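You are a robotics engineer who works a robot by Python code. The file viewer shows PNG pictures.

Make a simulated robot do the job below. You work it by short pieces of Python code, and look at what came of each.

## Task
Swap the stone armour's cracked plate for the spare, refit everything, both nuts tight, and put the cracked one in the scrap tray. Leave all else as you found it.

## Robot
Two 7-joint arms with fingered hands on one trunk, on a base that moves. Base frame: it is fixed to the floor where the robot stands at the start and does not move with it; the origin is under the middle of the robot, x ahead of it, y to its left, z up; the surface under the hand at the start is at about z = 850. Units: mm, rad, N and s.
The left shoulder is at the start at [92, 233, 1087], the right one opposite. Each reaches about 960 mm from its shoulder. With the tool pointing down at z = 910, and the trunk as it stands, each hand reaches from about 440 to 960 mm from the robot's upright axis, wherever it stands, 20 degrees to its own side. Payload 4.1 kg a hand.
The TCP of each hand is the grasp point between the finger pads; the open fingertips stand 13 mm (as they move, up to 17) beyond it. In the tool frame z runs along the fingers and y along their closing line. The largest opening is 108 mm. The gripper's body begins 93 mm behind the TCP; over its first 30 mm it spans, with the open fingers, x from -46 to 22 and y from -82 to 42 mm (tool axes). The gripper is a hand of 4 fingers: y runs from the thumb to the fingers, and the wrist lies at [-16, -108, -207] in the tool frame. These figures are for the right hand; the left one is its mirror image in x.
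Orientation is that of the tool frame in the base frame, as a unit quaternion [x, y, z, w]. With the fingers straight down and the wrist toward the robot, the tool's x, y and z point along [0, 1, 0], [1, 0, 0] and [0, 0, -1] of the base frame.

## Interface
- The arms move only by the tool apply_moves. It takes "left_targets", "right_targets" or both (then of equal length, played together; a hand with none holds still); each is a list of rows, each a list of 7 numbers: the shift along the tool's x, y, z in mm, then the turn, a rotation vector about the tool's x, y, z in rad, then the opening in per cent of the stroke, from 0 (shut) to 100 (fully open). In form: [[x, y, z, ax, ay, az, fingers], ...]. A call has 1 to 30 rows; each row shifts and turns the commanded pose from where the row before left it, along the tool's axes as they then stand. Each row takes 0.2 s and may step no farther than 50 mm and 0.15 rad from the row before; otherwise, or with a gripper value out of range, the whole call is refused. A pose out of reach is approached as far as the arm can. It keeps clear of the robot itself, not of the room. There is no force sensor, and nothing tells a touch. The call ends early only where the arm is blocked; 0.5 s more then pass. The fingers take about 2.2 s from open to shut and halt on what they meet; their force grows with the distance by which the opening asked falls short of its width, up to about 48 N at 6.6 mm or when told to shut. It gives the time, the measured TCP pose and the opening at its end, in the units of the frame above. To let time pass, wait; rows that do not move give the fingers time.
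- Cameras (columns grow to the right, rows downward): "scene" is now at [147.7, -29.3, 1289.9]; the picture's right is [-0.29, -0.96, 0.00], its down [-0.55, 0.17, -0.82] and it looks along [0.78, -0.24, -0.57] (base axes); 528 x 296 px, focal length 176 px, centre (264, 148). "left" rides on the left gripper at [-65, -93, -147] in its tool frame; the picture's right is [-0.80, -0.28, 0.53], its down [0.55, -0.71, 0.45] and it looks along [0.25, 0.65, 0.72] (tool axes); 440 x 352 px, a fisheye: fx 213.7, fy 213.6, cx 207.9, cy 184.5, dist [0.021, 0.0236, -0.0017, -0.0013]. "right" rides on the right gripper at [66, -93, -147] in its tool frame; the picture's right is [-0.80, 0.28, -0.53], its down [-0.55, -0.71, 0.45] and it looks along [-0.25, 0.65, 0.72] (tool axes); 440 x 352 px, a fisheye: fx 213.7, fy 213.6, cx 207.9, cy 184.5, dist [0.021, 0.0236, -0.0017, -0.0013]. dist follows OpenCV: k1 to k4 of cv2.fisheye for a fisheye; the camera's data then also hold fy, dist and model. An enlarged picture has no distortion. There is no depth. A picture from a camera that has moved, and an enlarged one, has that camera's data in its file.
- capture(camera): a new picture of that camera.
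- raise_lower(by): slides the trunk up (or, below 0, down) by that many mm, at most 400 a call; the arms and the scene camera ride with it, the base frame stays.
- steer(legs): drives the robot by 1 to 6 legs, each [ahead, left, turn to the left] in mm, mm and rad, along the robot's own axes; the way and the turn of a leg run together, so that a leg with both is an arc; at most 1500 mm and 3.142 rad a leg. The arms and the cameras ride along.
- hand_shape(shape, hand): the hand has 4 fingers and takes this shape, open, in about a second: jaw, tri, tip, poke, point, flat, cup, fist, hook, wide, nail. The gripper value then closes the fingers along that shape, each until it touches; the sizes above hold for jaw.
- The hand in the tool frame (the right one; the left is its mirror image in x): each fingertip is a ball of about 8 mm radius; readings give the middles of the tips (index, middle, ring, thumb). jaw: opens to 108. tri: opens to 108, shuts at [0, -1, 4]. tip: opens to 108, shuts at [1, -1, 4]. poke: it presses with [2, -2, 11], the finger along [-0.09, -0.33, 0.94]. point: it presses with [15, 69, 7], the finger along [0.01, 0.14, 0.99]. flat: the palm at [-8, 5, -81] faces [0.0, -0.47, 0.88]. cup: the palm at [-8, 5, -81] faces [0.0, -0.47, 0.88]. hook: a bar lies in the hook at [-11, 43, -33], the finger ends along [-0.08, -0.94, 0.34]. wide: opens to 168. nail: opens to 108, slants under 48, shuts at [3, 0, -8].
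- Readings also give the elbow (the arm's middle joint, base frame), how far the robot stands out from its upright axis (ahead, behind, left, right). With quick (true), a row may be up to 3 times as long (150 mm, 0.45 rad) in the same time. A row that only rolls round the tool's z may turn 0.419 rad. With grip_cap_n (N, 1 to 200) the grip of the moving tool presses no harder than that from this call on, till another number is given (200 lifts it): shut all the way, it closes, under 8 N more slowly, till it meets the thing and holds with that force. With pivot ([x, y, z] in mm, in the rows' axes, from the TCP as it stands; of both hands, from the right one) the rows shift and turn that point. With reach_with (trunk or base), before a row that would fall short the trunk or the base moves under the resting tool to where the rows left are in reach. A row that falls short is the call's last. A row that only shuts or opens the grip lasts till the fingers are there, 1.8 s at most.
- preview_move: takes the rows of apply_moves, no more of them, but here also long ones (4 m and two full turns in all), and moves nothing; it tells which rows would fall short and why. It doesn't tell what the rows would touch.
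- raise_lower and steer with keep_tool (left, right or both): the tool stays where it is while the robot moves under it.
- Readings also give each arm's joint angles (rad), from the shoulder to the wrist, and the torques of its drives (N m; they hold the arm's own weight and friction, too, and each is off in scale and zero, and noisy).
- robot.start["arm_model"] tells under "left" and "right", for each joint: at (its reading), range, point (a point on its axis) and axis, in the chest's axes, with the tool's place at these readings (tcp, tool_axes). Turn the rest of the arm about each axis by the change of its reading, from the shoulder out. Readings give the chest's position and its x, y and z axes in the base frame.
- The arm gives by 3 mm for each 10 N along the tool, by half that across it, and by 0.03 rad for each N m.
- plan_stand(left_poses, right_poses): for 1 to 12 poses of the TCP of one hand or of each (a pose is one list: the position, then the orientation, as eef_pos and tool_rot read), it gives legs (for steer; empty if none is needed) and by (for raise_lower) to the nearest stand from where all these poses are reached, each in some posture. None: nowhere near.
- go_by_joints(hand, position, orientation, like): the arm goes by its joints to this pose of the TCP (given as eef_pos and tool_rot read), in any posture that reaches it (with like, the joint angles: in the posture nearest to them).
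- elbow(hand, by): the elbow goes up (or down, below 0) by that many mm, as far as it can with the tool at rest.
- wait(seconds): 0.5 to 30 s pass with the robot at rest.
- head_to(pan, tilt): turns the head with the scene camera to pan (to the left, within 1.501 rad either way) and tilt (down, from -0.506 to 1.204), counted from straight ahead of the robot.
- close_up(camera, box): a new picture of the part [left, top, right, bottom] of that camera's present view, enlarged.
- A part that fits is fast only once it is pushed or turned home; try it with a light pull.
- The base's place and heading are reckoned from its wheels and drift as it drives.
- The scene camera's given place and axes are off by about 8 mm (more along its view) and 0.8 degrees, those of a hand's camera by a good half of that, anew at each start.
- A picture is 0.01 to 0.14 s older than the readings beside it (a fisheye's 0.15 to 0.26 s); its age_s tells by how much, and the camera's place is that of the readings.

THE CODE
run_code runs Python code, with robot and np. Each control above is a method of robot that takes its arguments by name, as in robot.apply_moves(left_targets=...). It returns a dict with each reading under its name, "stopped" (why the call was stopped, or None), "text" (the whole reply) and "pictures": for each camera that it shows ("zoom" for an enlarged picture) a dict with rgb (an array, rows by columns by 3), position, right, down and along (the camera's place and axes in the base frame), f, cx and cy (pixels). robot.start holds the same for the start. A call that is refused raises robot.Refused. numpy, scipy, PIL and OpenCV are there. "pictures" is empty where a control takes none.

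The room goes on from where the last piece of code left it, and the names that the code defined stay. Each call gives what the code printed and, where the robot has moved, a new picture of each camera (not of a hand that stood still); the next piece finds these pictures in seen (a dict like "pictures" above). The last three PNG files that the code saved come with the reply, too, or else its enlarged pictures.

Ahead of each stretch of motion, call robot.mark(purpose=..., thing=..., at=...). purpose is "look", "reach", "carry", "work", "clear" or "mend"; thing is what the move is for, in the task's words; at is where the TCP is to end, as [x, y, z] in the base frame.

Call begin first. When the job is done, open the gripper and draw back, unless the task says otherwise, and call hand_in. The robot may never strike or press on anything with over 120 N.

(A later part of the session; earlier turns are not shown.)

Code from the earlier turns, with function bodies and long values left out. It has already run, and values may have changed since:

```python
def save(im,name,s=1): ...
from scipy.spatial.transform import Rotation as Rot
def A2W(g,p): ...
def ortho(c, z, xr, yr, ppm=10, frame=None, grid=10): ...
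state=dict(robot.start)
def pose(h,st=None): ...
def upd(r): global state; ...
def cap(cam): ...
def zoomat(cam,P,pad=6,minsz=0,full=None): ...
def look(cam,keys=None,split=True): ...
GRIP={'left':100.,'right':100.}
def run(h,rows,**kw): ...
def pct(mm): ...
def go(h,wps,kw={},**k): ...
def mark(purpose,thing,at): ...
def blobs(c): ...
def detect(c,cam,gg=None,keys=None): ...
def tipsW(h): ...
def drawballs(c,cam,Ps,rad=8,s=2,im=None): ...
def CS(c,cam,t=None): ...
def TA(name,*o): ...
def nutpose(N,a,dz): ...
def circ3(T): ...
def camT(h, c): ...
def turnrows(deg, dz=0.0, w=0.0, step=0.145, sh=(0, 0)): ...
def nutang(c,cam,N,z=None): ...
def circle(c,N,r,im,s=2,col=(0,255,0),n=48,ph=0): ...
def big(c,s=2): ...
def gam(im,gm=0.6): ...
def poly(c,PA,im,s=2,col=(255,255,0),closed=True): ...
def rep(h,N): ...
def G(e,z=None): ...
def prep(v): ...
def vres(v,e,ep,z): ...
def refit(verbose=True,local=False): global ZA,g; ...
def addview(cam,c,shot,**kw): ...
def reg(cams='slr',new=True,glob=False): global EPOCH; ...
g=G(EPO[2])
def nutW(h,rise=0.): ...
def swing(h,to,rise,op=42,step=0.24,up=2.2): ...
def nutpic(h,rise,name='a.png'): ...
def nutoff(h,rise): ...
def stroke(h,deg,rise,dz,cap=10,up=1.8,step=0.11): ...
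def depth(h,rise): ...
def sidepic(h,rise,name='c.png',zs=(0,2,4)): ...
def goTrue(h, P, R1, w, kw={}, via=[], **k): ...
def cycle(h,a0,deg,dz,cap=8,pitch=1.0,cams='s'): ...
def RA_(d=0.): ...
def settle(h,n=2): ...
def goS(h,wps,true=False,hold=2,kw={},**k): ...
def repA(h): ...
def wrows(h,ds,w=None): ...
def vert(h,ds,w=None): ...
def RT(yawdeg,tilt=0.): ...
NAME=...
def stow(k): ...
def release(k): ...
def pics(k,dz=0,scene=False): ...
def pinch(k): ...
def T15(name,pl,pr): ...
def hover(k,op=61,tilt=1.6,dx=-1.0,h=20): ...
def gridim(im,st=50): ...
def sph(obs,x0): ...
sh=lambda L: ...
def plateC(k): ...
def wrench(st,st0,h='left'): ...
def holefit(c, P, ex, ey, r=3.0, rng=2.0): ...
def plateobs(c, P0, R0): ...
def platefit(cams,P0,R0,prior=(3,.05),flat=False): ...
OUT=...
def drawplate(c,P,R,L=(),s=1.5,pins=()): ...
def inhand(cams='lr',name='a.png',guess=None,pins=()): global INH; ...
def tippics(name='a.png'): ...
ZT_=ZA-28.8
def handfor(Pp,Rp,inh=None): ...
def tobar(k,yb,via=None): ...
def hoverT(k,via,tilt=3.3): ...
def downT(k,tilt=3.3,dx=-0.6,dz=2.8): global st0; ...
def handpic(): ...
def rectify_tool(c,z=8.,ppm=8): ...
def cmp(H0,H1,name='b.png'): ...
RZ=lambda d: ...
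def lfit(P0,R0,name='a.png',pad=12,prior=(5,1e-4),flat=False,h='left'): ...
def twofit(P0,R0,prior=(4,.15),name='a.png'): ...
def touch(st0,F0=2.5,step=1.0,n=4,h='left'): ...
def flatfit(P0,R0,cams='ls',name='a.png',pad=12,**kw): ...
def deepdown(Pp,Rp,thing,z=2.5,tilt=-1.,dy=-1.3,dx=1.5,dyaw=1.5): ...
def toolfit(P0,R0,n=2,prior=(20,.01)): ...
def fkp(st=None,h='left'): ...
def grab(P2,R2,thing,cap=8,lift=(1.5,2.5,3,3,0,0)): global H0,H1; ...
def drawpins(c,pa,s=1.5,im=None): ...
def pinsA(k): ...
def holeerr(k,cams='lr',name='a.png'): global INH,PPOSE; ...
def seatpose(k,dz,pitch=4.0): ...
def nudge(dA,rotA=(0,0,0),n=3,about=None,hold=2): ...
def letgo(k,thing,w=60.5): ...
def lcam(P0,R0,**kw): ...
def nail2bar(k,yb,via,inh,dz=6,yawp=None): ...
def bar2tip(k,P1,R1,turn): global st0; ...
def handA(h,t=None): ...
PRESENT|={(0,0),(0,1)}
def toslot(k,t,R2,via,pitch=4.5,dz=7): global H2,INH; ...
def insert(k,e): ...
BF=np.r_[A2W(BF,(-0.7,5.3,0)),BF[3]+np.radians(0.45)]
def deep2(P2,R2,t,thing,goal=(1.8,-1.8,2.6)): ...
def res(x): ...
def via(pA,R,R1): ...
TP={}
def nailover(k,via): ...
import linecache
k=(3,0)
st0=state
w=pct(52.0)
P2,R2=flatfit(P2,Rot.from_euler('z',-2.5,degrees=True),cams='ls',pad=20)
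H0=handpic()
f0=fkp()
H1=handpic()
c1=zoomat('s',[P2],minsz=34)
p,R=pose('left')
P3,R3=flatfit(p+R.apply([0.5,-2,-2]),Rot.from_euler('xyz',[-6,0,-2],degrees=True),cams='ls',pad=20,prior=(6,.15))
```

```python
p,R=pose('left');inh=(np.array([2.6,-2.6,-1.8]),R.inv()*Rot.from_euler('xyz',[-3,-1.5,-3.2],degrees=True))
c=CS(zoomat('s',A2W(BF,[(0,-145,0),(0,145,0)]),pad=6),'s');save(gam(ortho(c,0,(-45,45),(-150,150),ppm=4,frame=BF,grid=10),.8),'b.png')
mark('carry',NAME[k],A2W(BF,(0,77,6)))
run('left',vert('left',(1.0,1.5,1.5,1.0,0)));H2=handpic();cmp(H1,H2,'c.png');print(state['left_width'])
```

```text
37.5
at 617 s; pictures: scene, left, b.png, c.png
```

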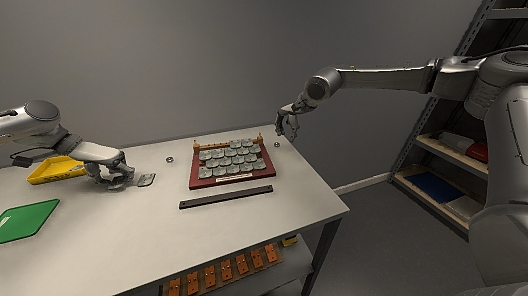

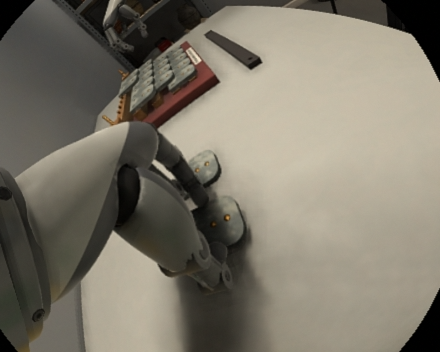

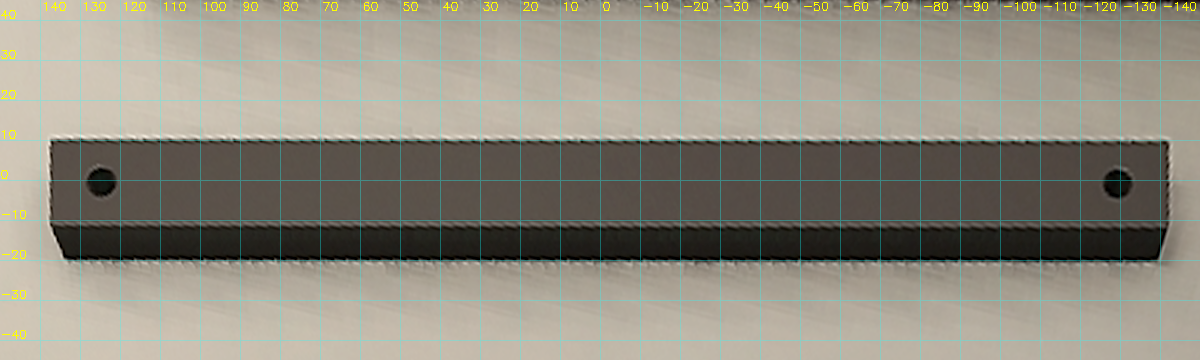

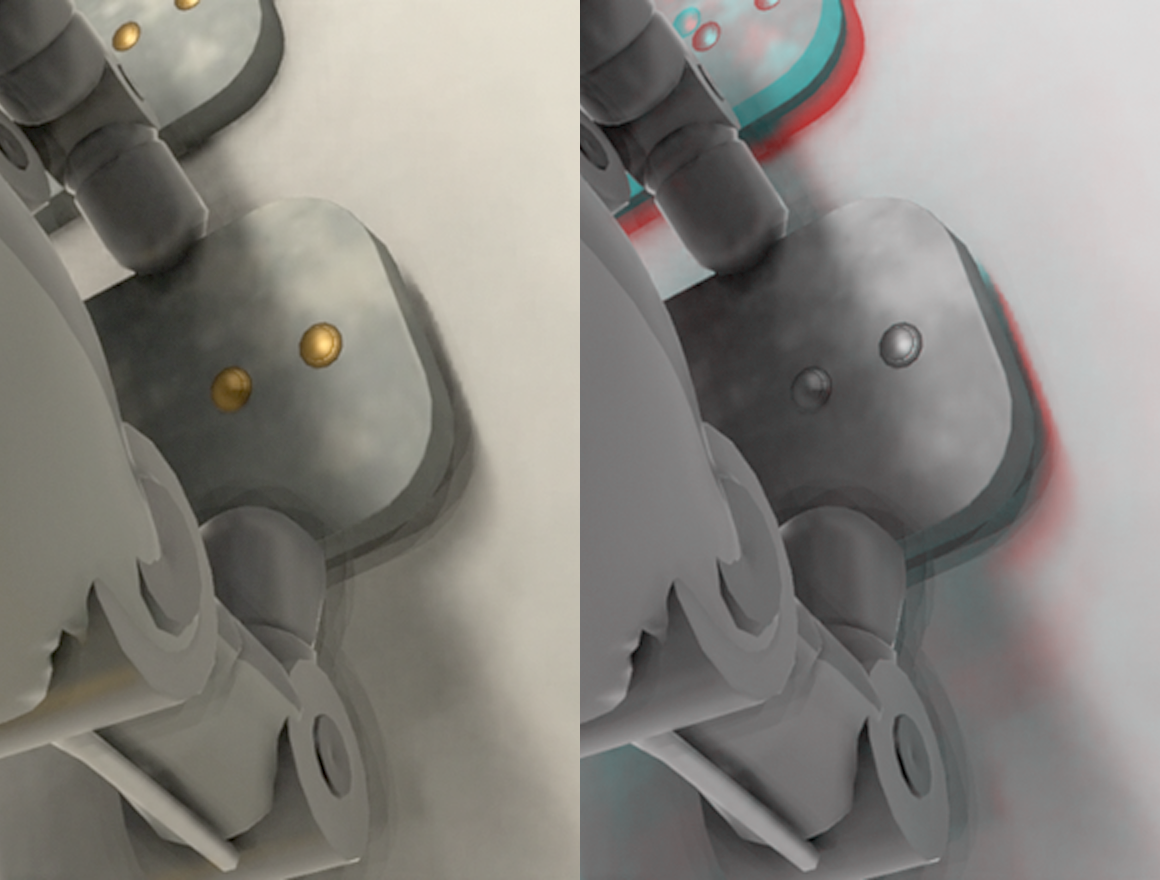

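```python
BF=np.r_[A2W(BF,(-0.5,-2.3,0)),BF[3]]
print(pose('left')[0])
P2,R2=nail2bar(k,77,lambda P,R1:[((668,152,867),R,0),((615,70,867),R1,0),((582,0,873),R1,0),((572,-40,880),R1,0),(P+[0,6,14],R1,0)],inh)
H3=handpic();cmp(H2,H3,'c.png')
c1=zoomat('s',[P2],minsz=40);save(gam(big(c1,2),.7),'b.png')
```

```text
[711.  153.8 864.4]
w 35.2
board [ 663.6  -207.13   -2.88] {'s': 30, 'l': 0, 'r': 32}
plate [ 567.85 -101.4   869.55] [ 4.78 -9.5  -3.35] A [-100.94  100.79   -7.82] tool [ 2.21 -2.6   1.53] rms 0.34 [2, 4]
on bar frame [-0.27 77.7  10.98]
at 622 s; pictures: scene, left, a.png, c.png, b.png
```

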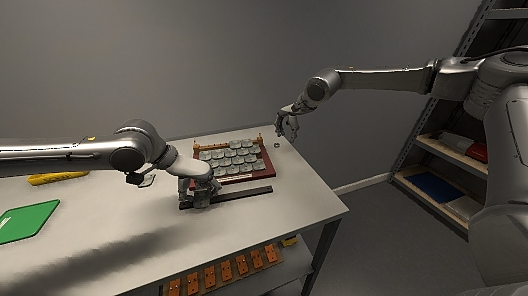

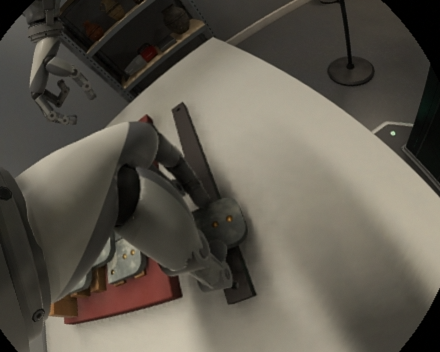

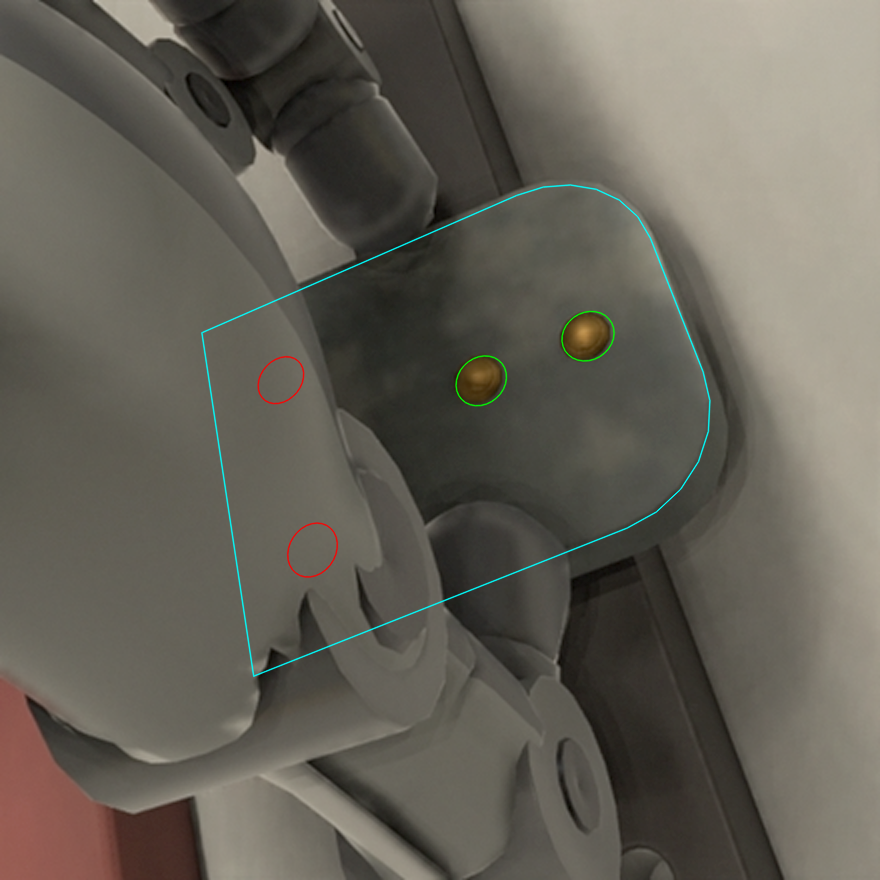

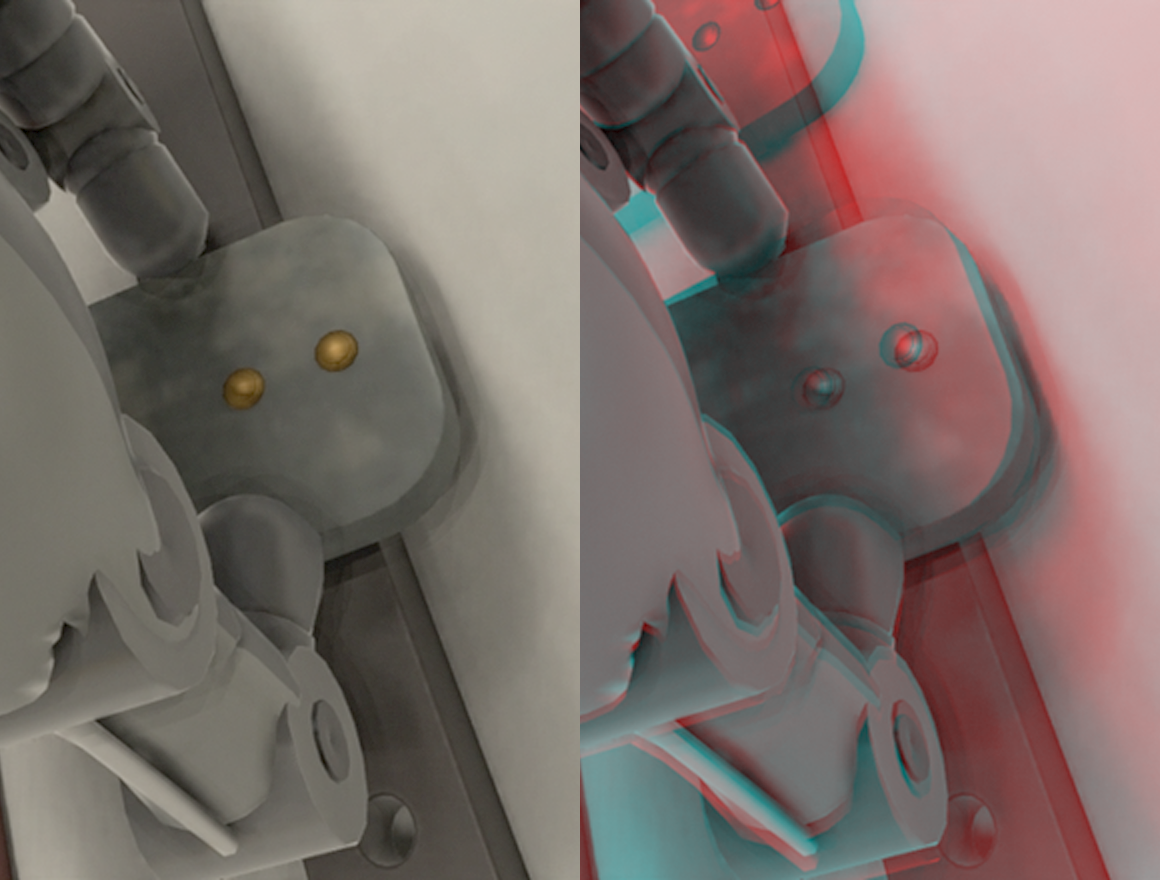

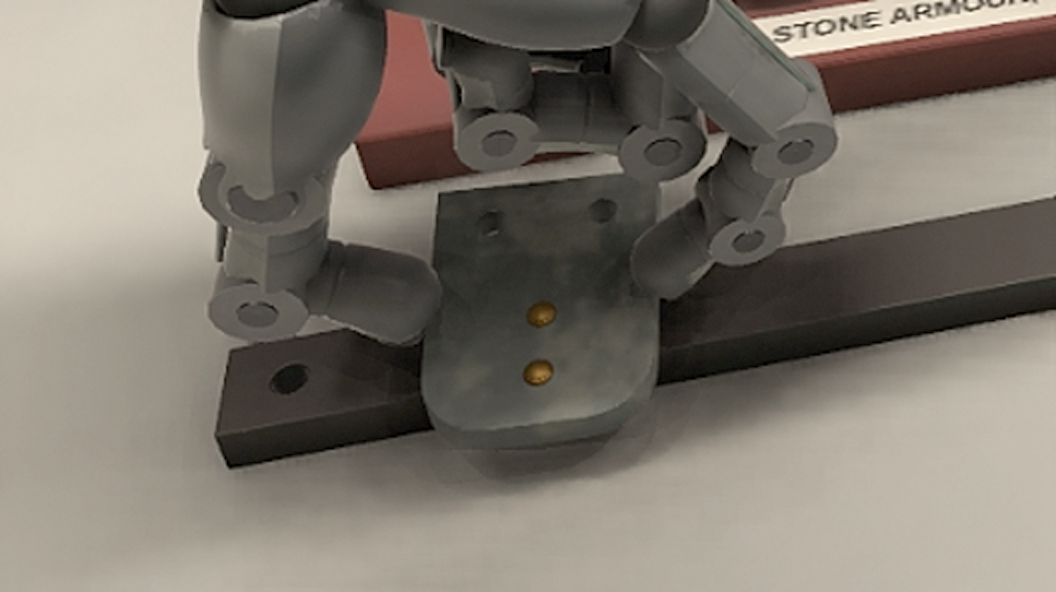

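```python
P2,R2=bar2tip(k,P2-[0,0,0.8],R2,-90);t=toolfit(P2,R2)
save(drawplate(CS(zoomat('l',P2+R2.apply(OUT),pad=12),'l'),P2,R2,s=2),'a.png')
```

```text
(0, array([ 0.1,  1.4, -1.8]), 0.86) 35.3
board [ 663.8  -207.81   -2.87] {'s': 28, 'l': 32, 'r': 32}
true A [-99.47 100.65   8.85] yaw rel 1.38 tilt [0.75 0.14] | read A [-99.13  99.87   8.23] w 65.3 tau [20.79, 5.82, 9.09, 0.09, -1.8, -0.11, 0.03]
plate [ 568.1  -100.95  866.57] [ 0.    0.   -3.88] A [-100.93  101.93  -10.8 ] tool [ 1.26 -1.68 19.64] rms 0.07 [4, 1]
[-0.03 78.16  8.  ]
toolfit [[1.29, -1.59, 19.82], [1.18, -1.77, 19.47]] 4
at 630 s; pictures: scene, left, a.png
```

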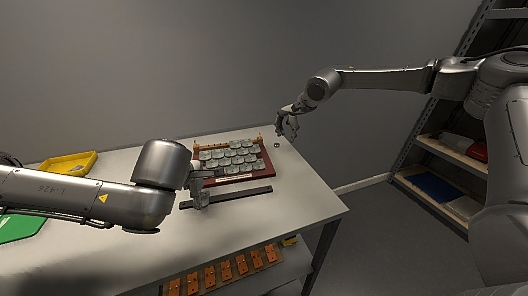

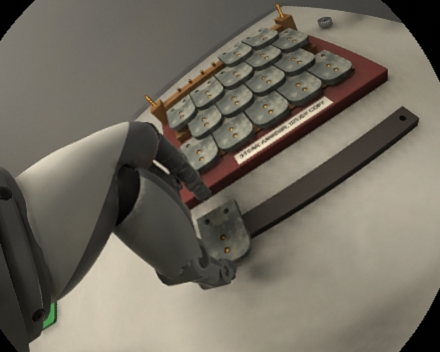

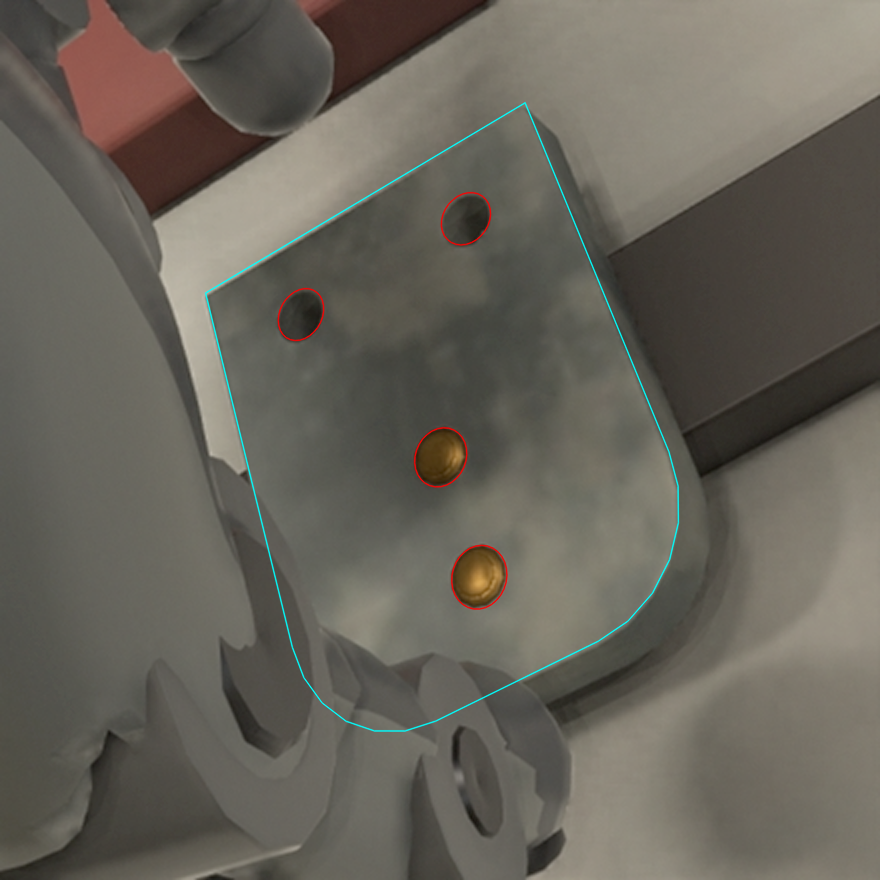

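```python
t=deep2(P2,R2,t,NAME[k])
```

```text
toolfit [[4.24, -0.64, 2.8], [4.31, -0.49, 2.92]] 4
fk [ -0.38  -0.04 -18.  ]
at 632 s; pictures: scene, left, 2245_zoom.png, 2247_zoom.png
```

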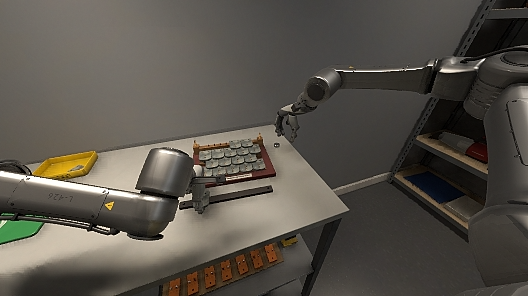

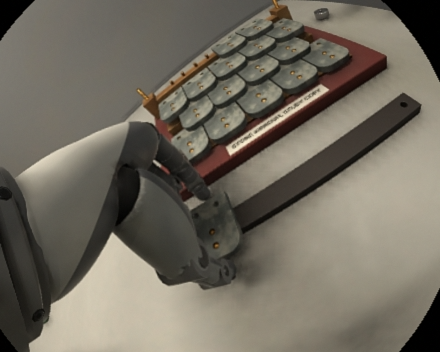

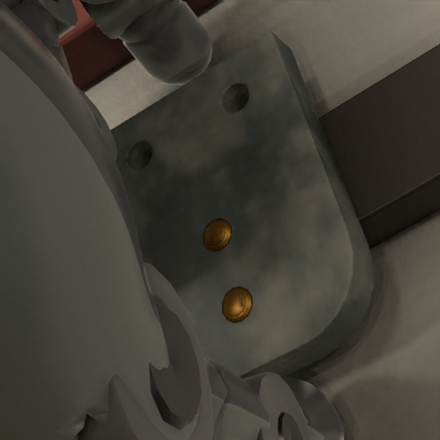

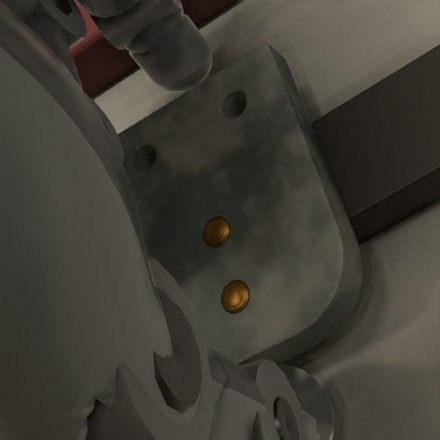

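```python
run('left',[[1.7,0.7,0.2,0,0,0,GRIP['left']]])
P2,R2=grab(P2,R2,NAME[k]);t=toolfit(P2,R2)
```

```text
51.5 [[-0.3, 30.4, 4.9], [9.6, -2.5, -64.1], [27.0, -4.0, -71.2], [4.1, -36.9, 3.0]]
board [ 664.27 -207.23   -2.93] {'s': 30, 'l': 32, 'r': 32}
true A [-100.19  102.16    1.18] yaw rel 1.43 tilt [0.84 0.2 ] | read A [-99.3  101.69   0.53] w 51.5 tau [20.4, 5.93, 9.43, 0.2, -1.87, -0.09, 0.04]
51.5 [[-0.3, 30.4, 4.9], [9.6, -2.5, -64.1], [27.0, -4.0, -71.2], [4.1, -36.9, 3.0]]
plate [ 568.02 -100.7   876.66] [-0.1  -0.15 -3.9 ] A [-101.58  101.48   -0.71] tool [-0.65 -1.43  1.86] rms 0.19 [4, 1]
toolfit [[-0.72, -1.43, 1.85], [-0.89, -1.68, 1.4]] 4
at 637 s; pictures: scene, left, b.png, a.png
```

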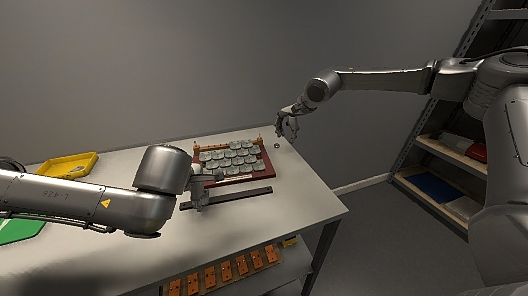

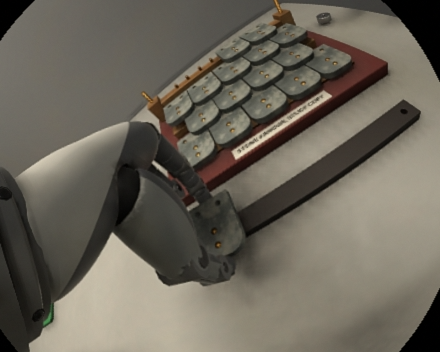

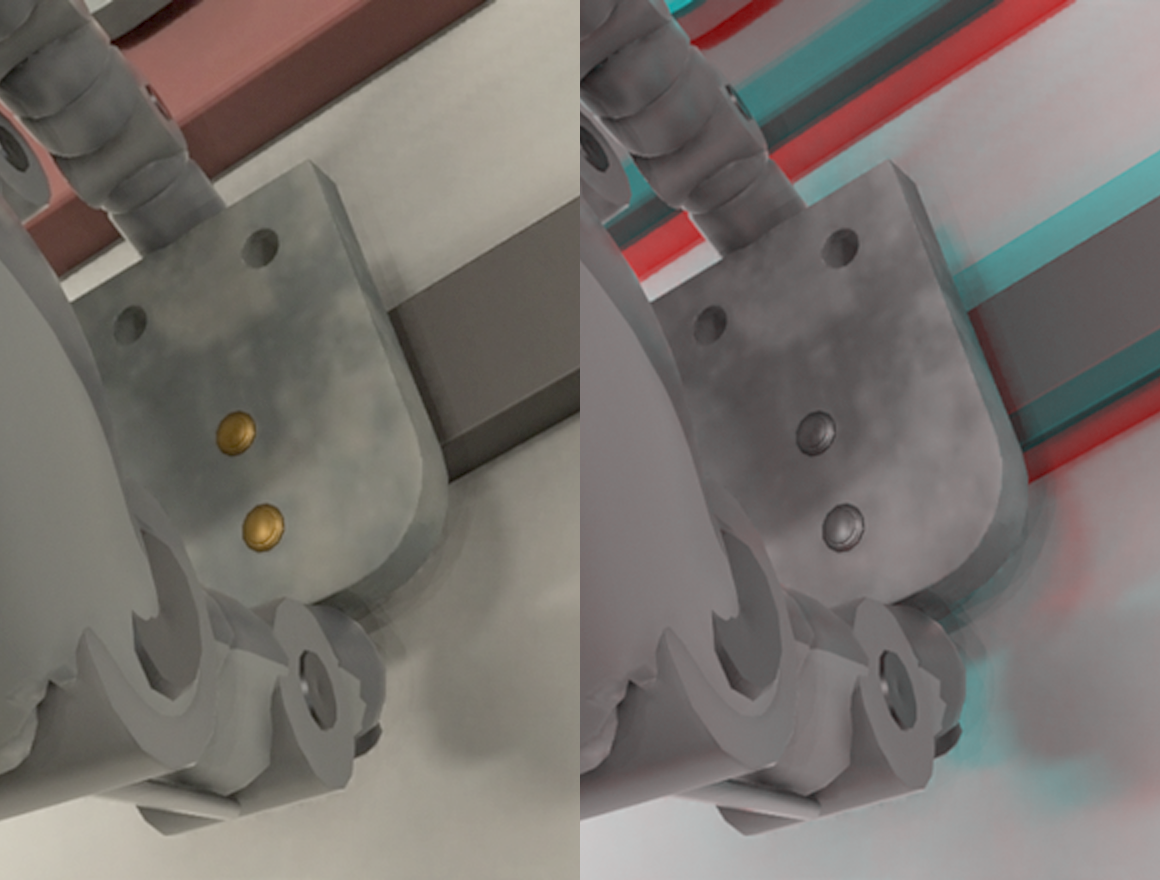

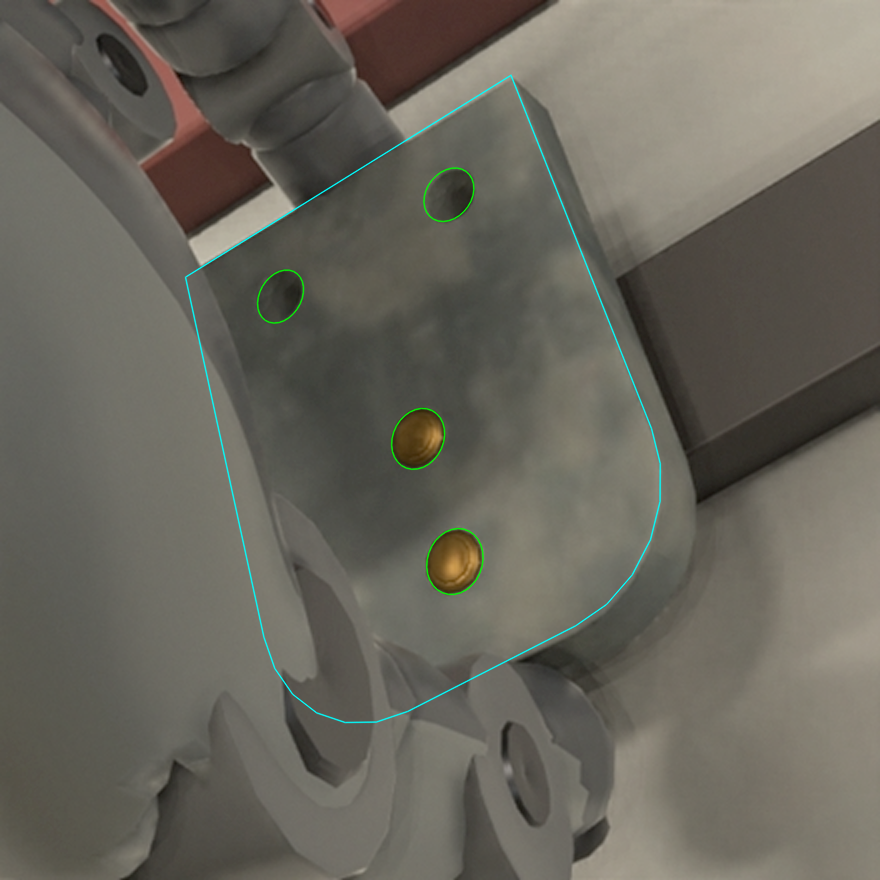

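```python
e,eA=toslot(k,t,R2,lambda pA,R,R1:[(A2W(g,(-88,98,24)),R,0),(A2W(g,(0,78,48)),R1,0),(A2W(g,(70,69,52)),R1,0)],pitch=5.5)
m=e.mean(0)
if np.abs(m[:2]).max()<4 and m[2]>4:
    nudge([-m[0]*.7,-m[1]*.7,-(m[2]-1.8)],[-eA[0]*0.8,0,-eA[2]*.8]);e,eA=holeerr(k,name='c.png');st0=state
```

```text
hover [120.96  69.86  41.33]
board [ 663.88 -207.65   -2.91] {'s': 32, 'l': 30, 'r': 32}
hole-pin [[1.53, -0.02, 8.49], [1.47, -0.01, 7.89]] rpy [ 1.59  4.56 -0.01] centre-seat [ 1.95 -0.24 16.56] inh [ 0.17 -2.11  1.98] rms 0.14 [4, 4] w 51.5
board [ 664.32 -207.62   -2.91] {'s': 32, 'l': 30, 'r': 32}
hole-pin [[-0.13, 0.02, 1.97], [-0.19, 0.02, 1.97]] rpy [ 0.    4.48 -0.15] centre-seat [ 0.27  0.07 10.32] inh [ 0.87 -0.49  2.54] rms 0.19 [4, 4] w 51.5
at 642 s; pictures: scene, left, b.png, a.png, c.png
```

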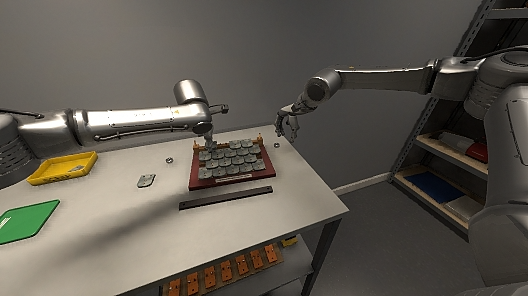

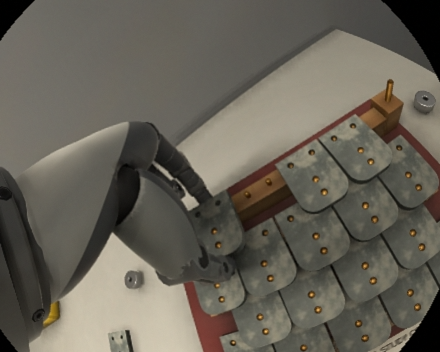

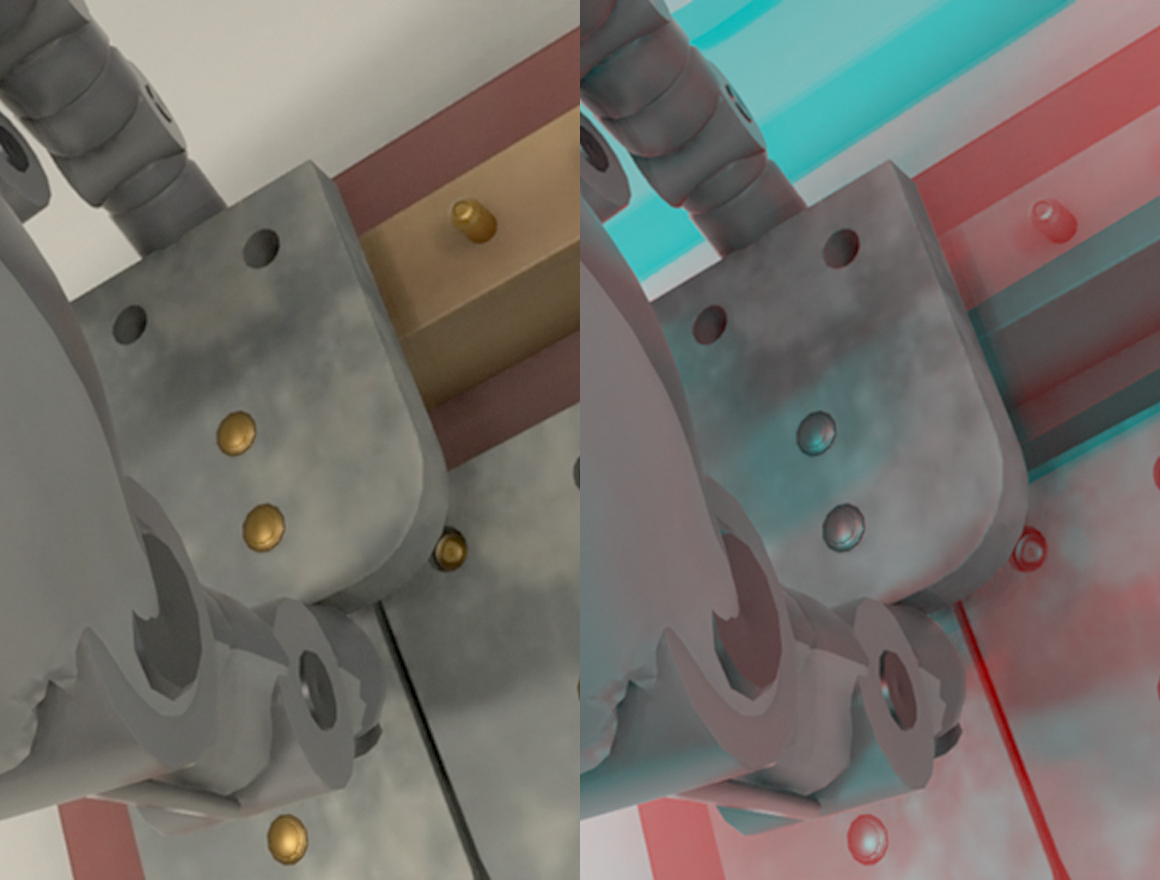

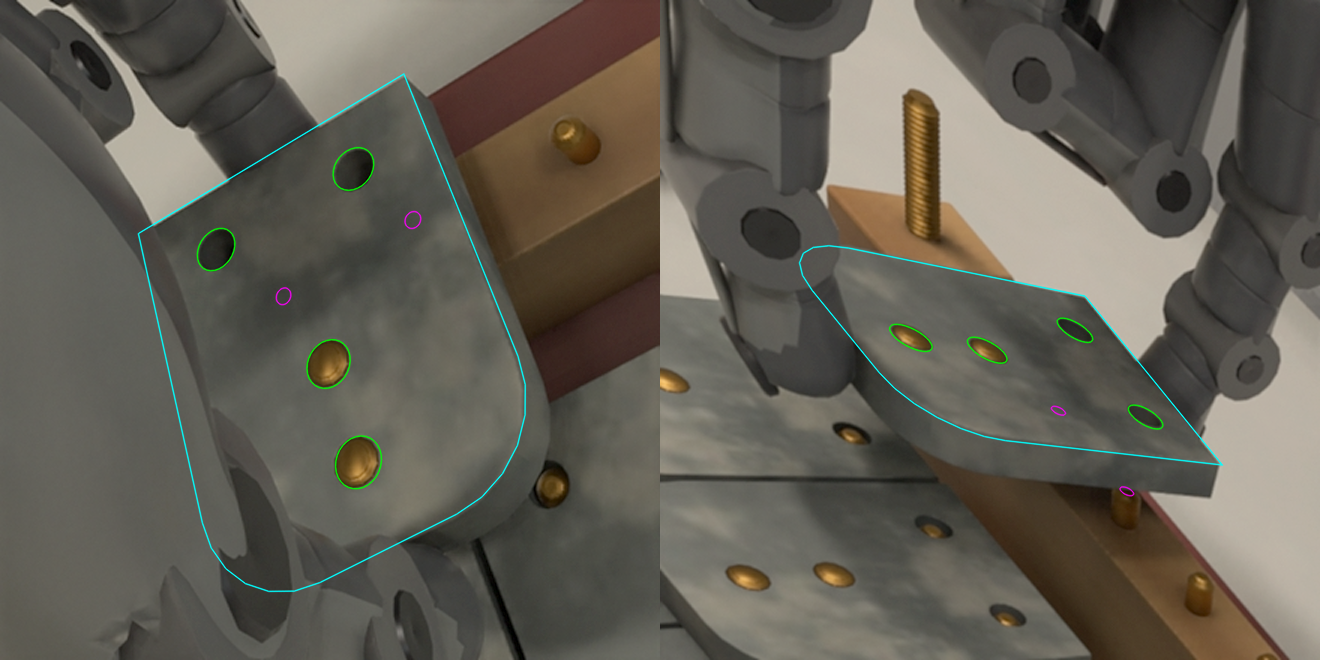

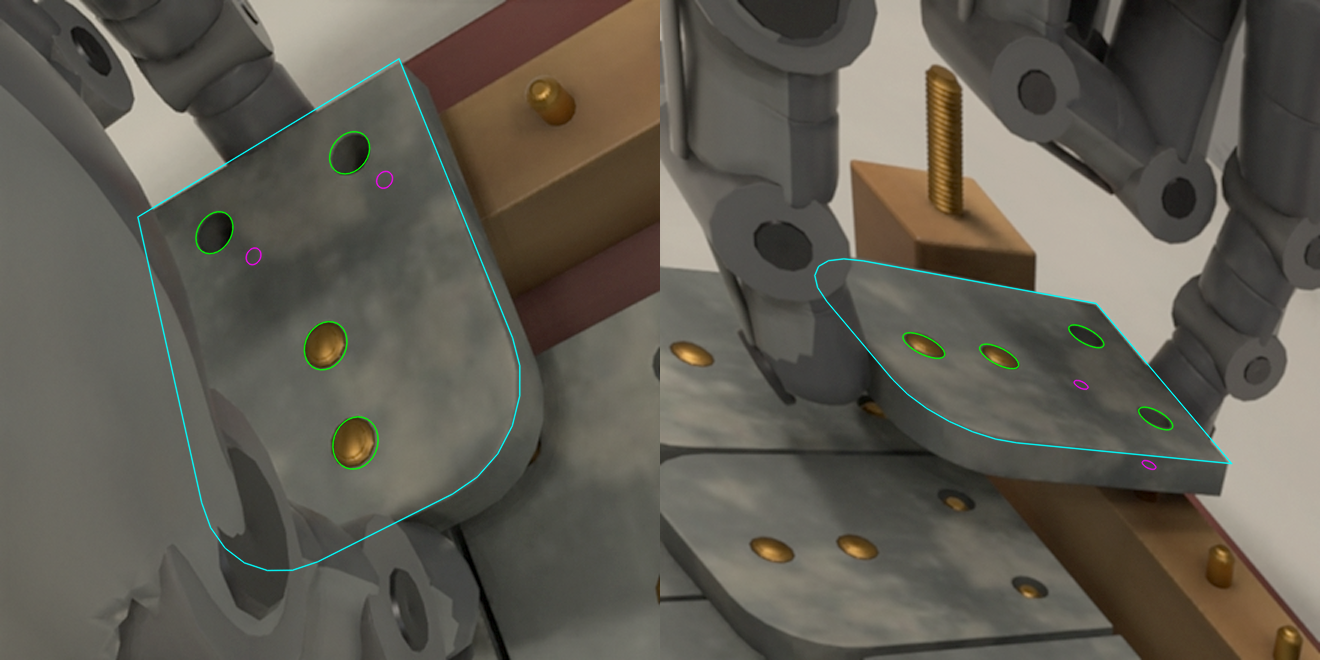

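```python
e2=e.copy();e2[:,0]+=0.3;e2[:,1]*=0.6
ok=insert(k,e2);print(ok)
```

```text
board [ 664.1  -207.85   -2.91] {'s': 32, 'l': 30, 'r': 32}
hole-pin [[-0.1, -0.46, -4.75], [-0.22, -0.46, -4.75]] rpy [-0.01  4.34 -0.32] centre-seat [ 0.25 -0.36  3.56] inh [ 0.55 -3.09  2.93] rms 0.15 [4, 4] w 51.7
(0, array([-0.6,  0.1,  0.2]), 0.57)
board [ 663.61 -207.5    -2.89] {'s': 32, 'l': 28, 'r': 32}
centre-seat [-0.26 -0.66 -0.06] rpy [-0.03 -0.22 -0.04] rms 0.19 [4, 4] 63.3
True
at 646 s; pictures: scene, left, c.png, a.png
```

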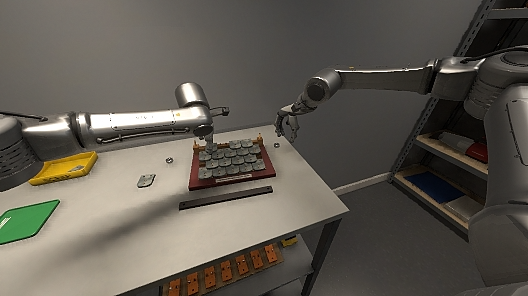

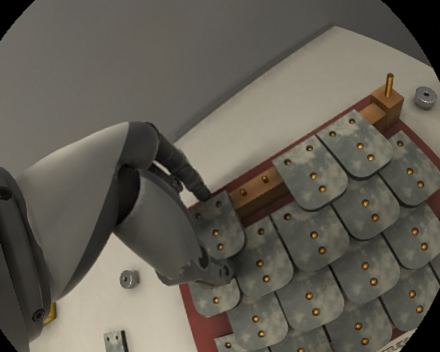

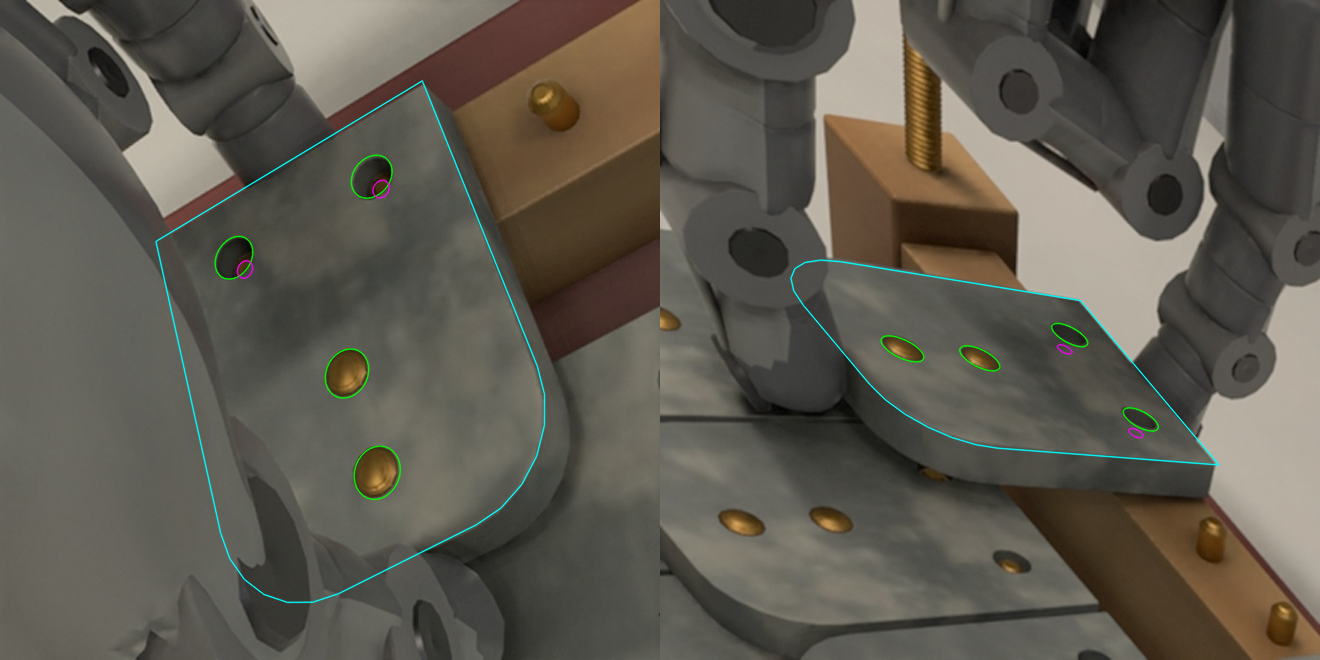

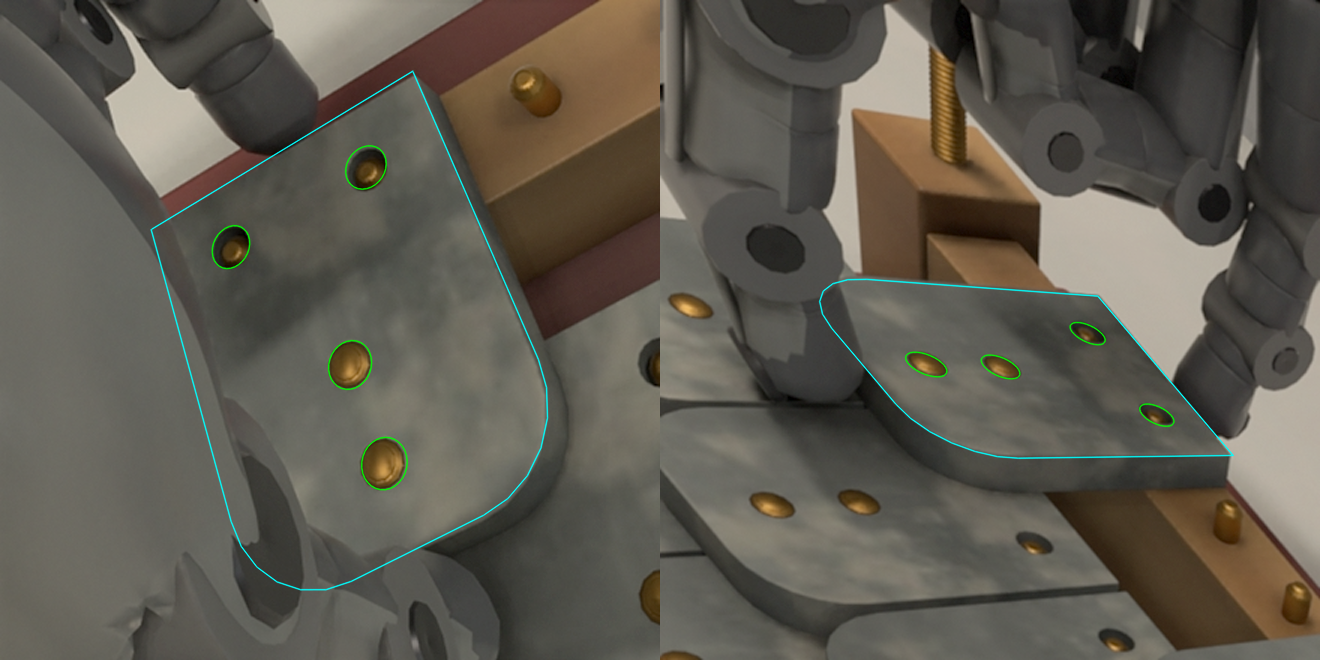

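```python
PRESENT.add((3,0));k=(3,1)
P0,R0=TP[k];c=CS(zoomat('s',P0+R0.apply(OUT),pad=10),'s');P1,R1,O,rms=platefit([c],P0,R0,flat=True);print(P1,R1.as_euler('xyz',degrees=True),rms,len(O[0][1]))
TP[k]=(P1+[0.7,0,0],R1)
P2,R2,t=nailover(k,[(A2W(g,(78,105,74)),RT(-38,2),pct(75))])
```

```text
[713.65  81.14 856.57] [ 0.   -0.   -3.04] 0.15142080643316652 4
board [ 663.33 -207.2    -2.92] {'s': 34, 'r': 34}
plate [715.5   80.83 856.57] [ 0.   -0.   -3.97] A [ 37.45 290.31 -20.8 ] tool [ 0.41 -1.92  8.81] rms 0.08 [3]
[[-0.6, 30.7, -6.5], [10.1, -3.2, -52.5], [27.0, -8.4, -61.3], [2.5, -31.8, -6.3]] 52.0
toolfit [[0.67, -1.55, 9.36], [0.68, -1.54, 9.47]] 3
at 652 s; pictures: scene, left, a.png, b.png
```

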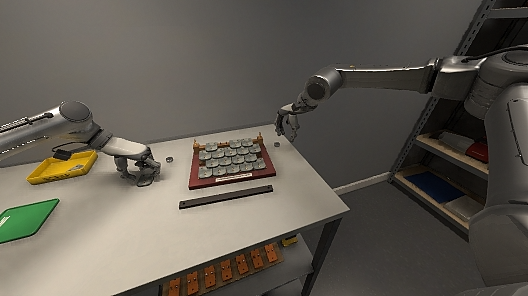

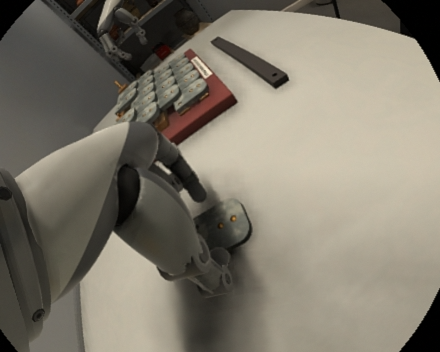

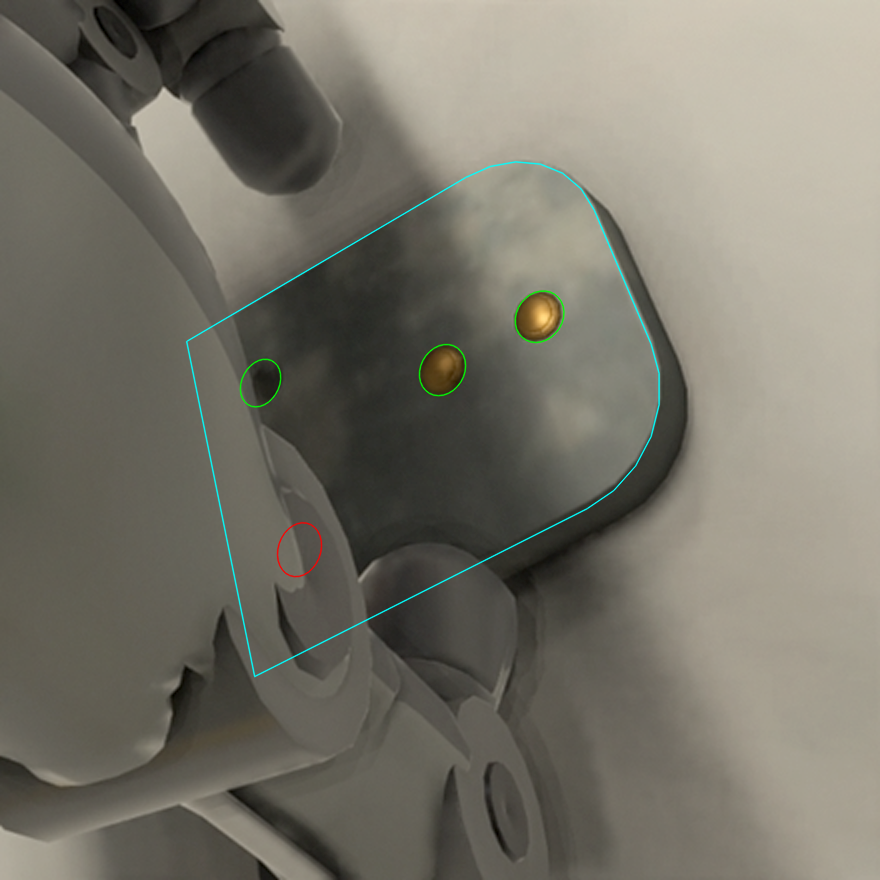

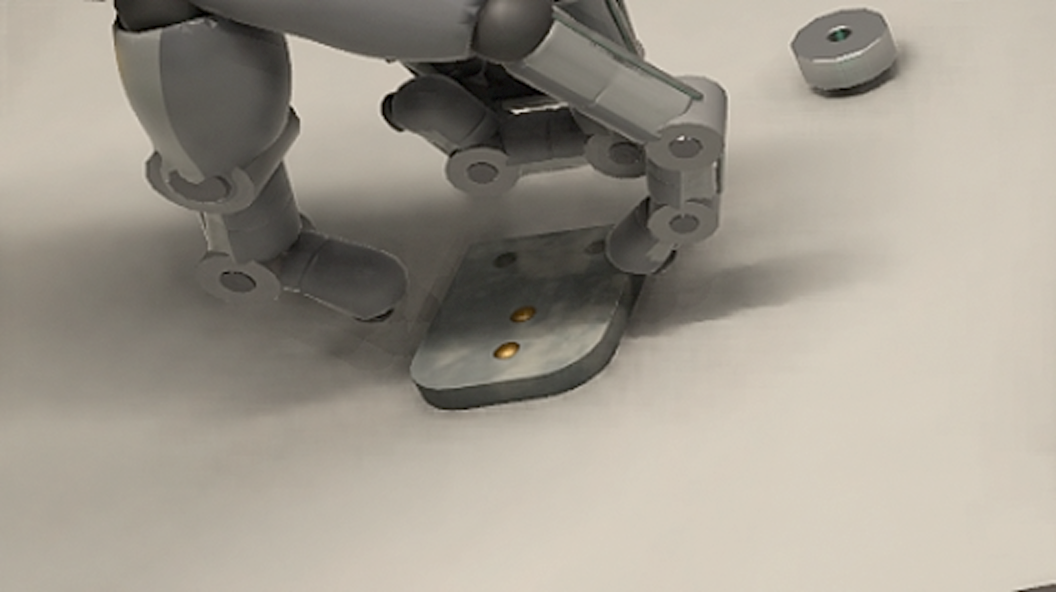

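```python
mark('reach',NAME[k],[715,81,853.3])
st0=state;w=GRIP['left'] if state['left_width']>51.5 else pct(52);f0=fkp();print(GRIP['left'],w)
w=pct(52.6)
run('left',[[0.5,-0.3,2,-.008,0,0,w],[0.4,-0.2,3.2,-.008,0,0,w],[0,0,3.0,0,0,0,w],[0,0,1.8,0,0,0,w],[0,0,1.0,0,0,0,w],[0,0,0,0,0,0,w],[0,0,0,0,0,0,w]])
touch(st0,F0=2.8,step=1.1);print(fkp()-f0,wrench(state,st0)[2]);reg('sr');P2,R2=flatfit(P2,Rot.from_euler('z',-3,degrees=True),cams='ls',pad=20);print(state['left_fingertips'],state['left_width'])
c1=zoomat('s',[P2],minsz=34);save(gam(big(c1,2),.7),'b.png')
```

```text
45.83333333333333 45.83333333333333
touch z [716.   80.8 854.2] F [-1.5 -0.2 -3.2]
[  0.45   1.14 -12.63] (0, array([-1.5, -0.2, -3.2]), 0.46)
board [ 663.18 -207.44   -2.95] {'s': 34, 'r': 34}
plate [714.36  81.62 856.52] [-0.    0.   -3.34] A [ 36.25 291.32 -20.85] tool [-1.66 -0.72 -2.34] rms 0.99 [2, 4]
[[-0.3, 33.4, -6.0], [9.9, -4.0, -50.7], [26.7, -7.7, -60.0], [2.2, -34.0, -6.6]] 51.9
at 655 s; pictures: scene, left, a.png, b.png
```

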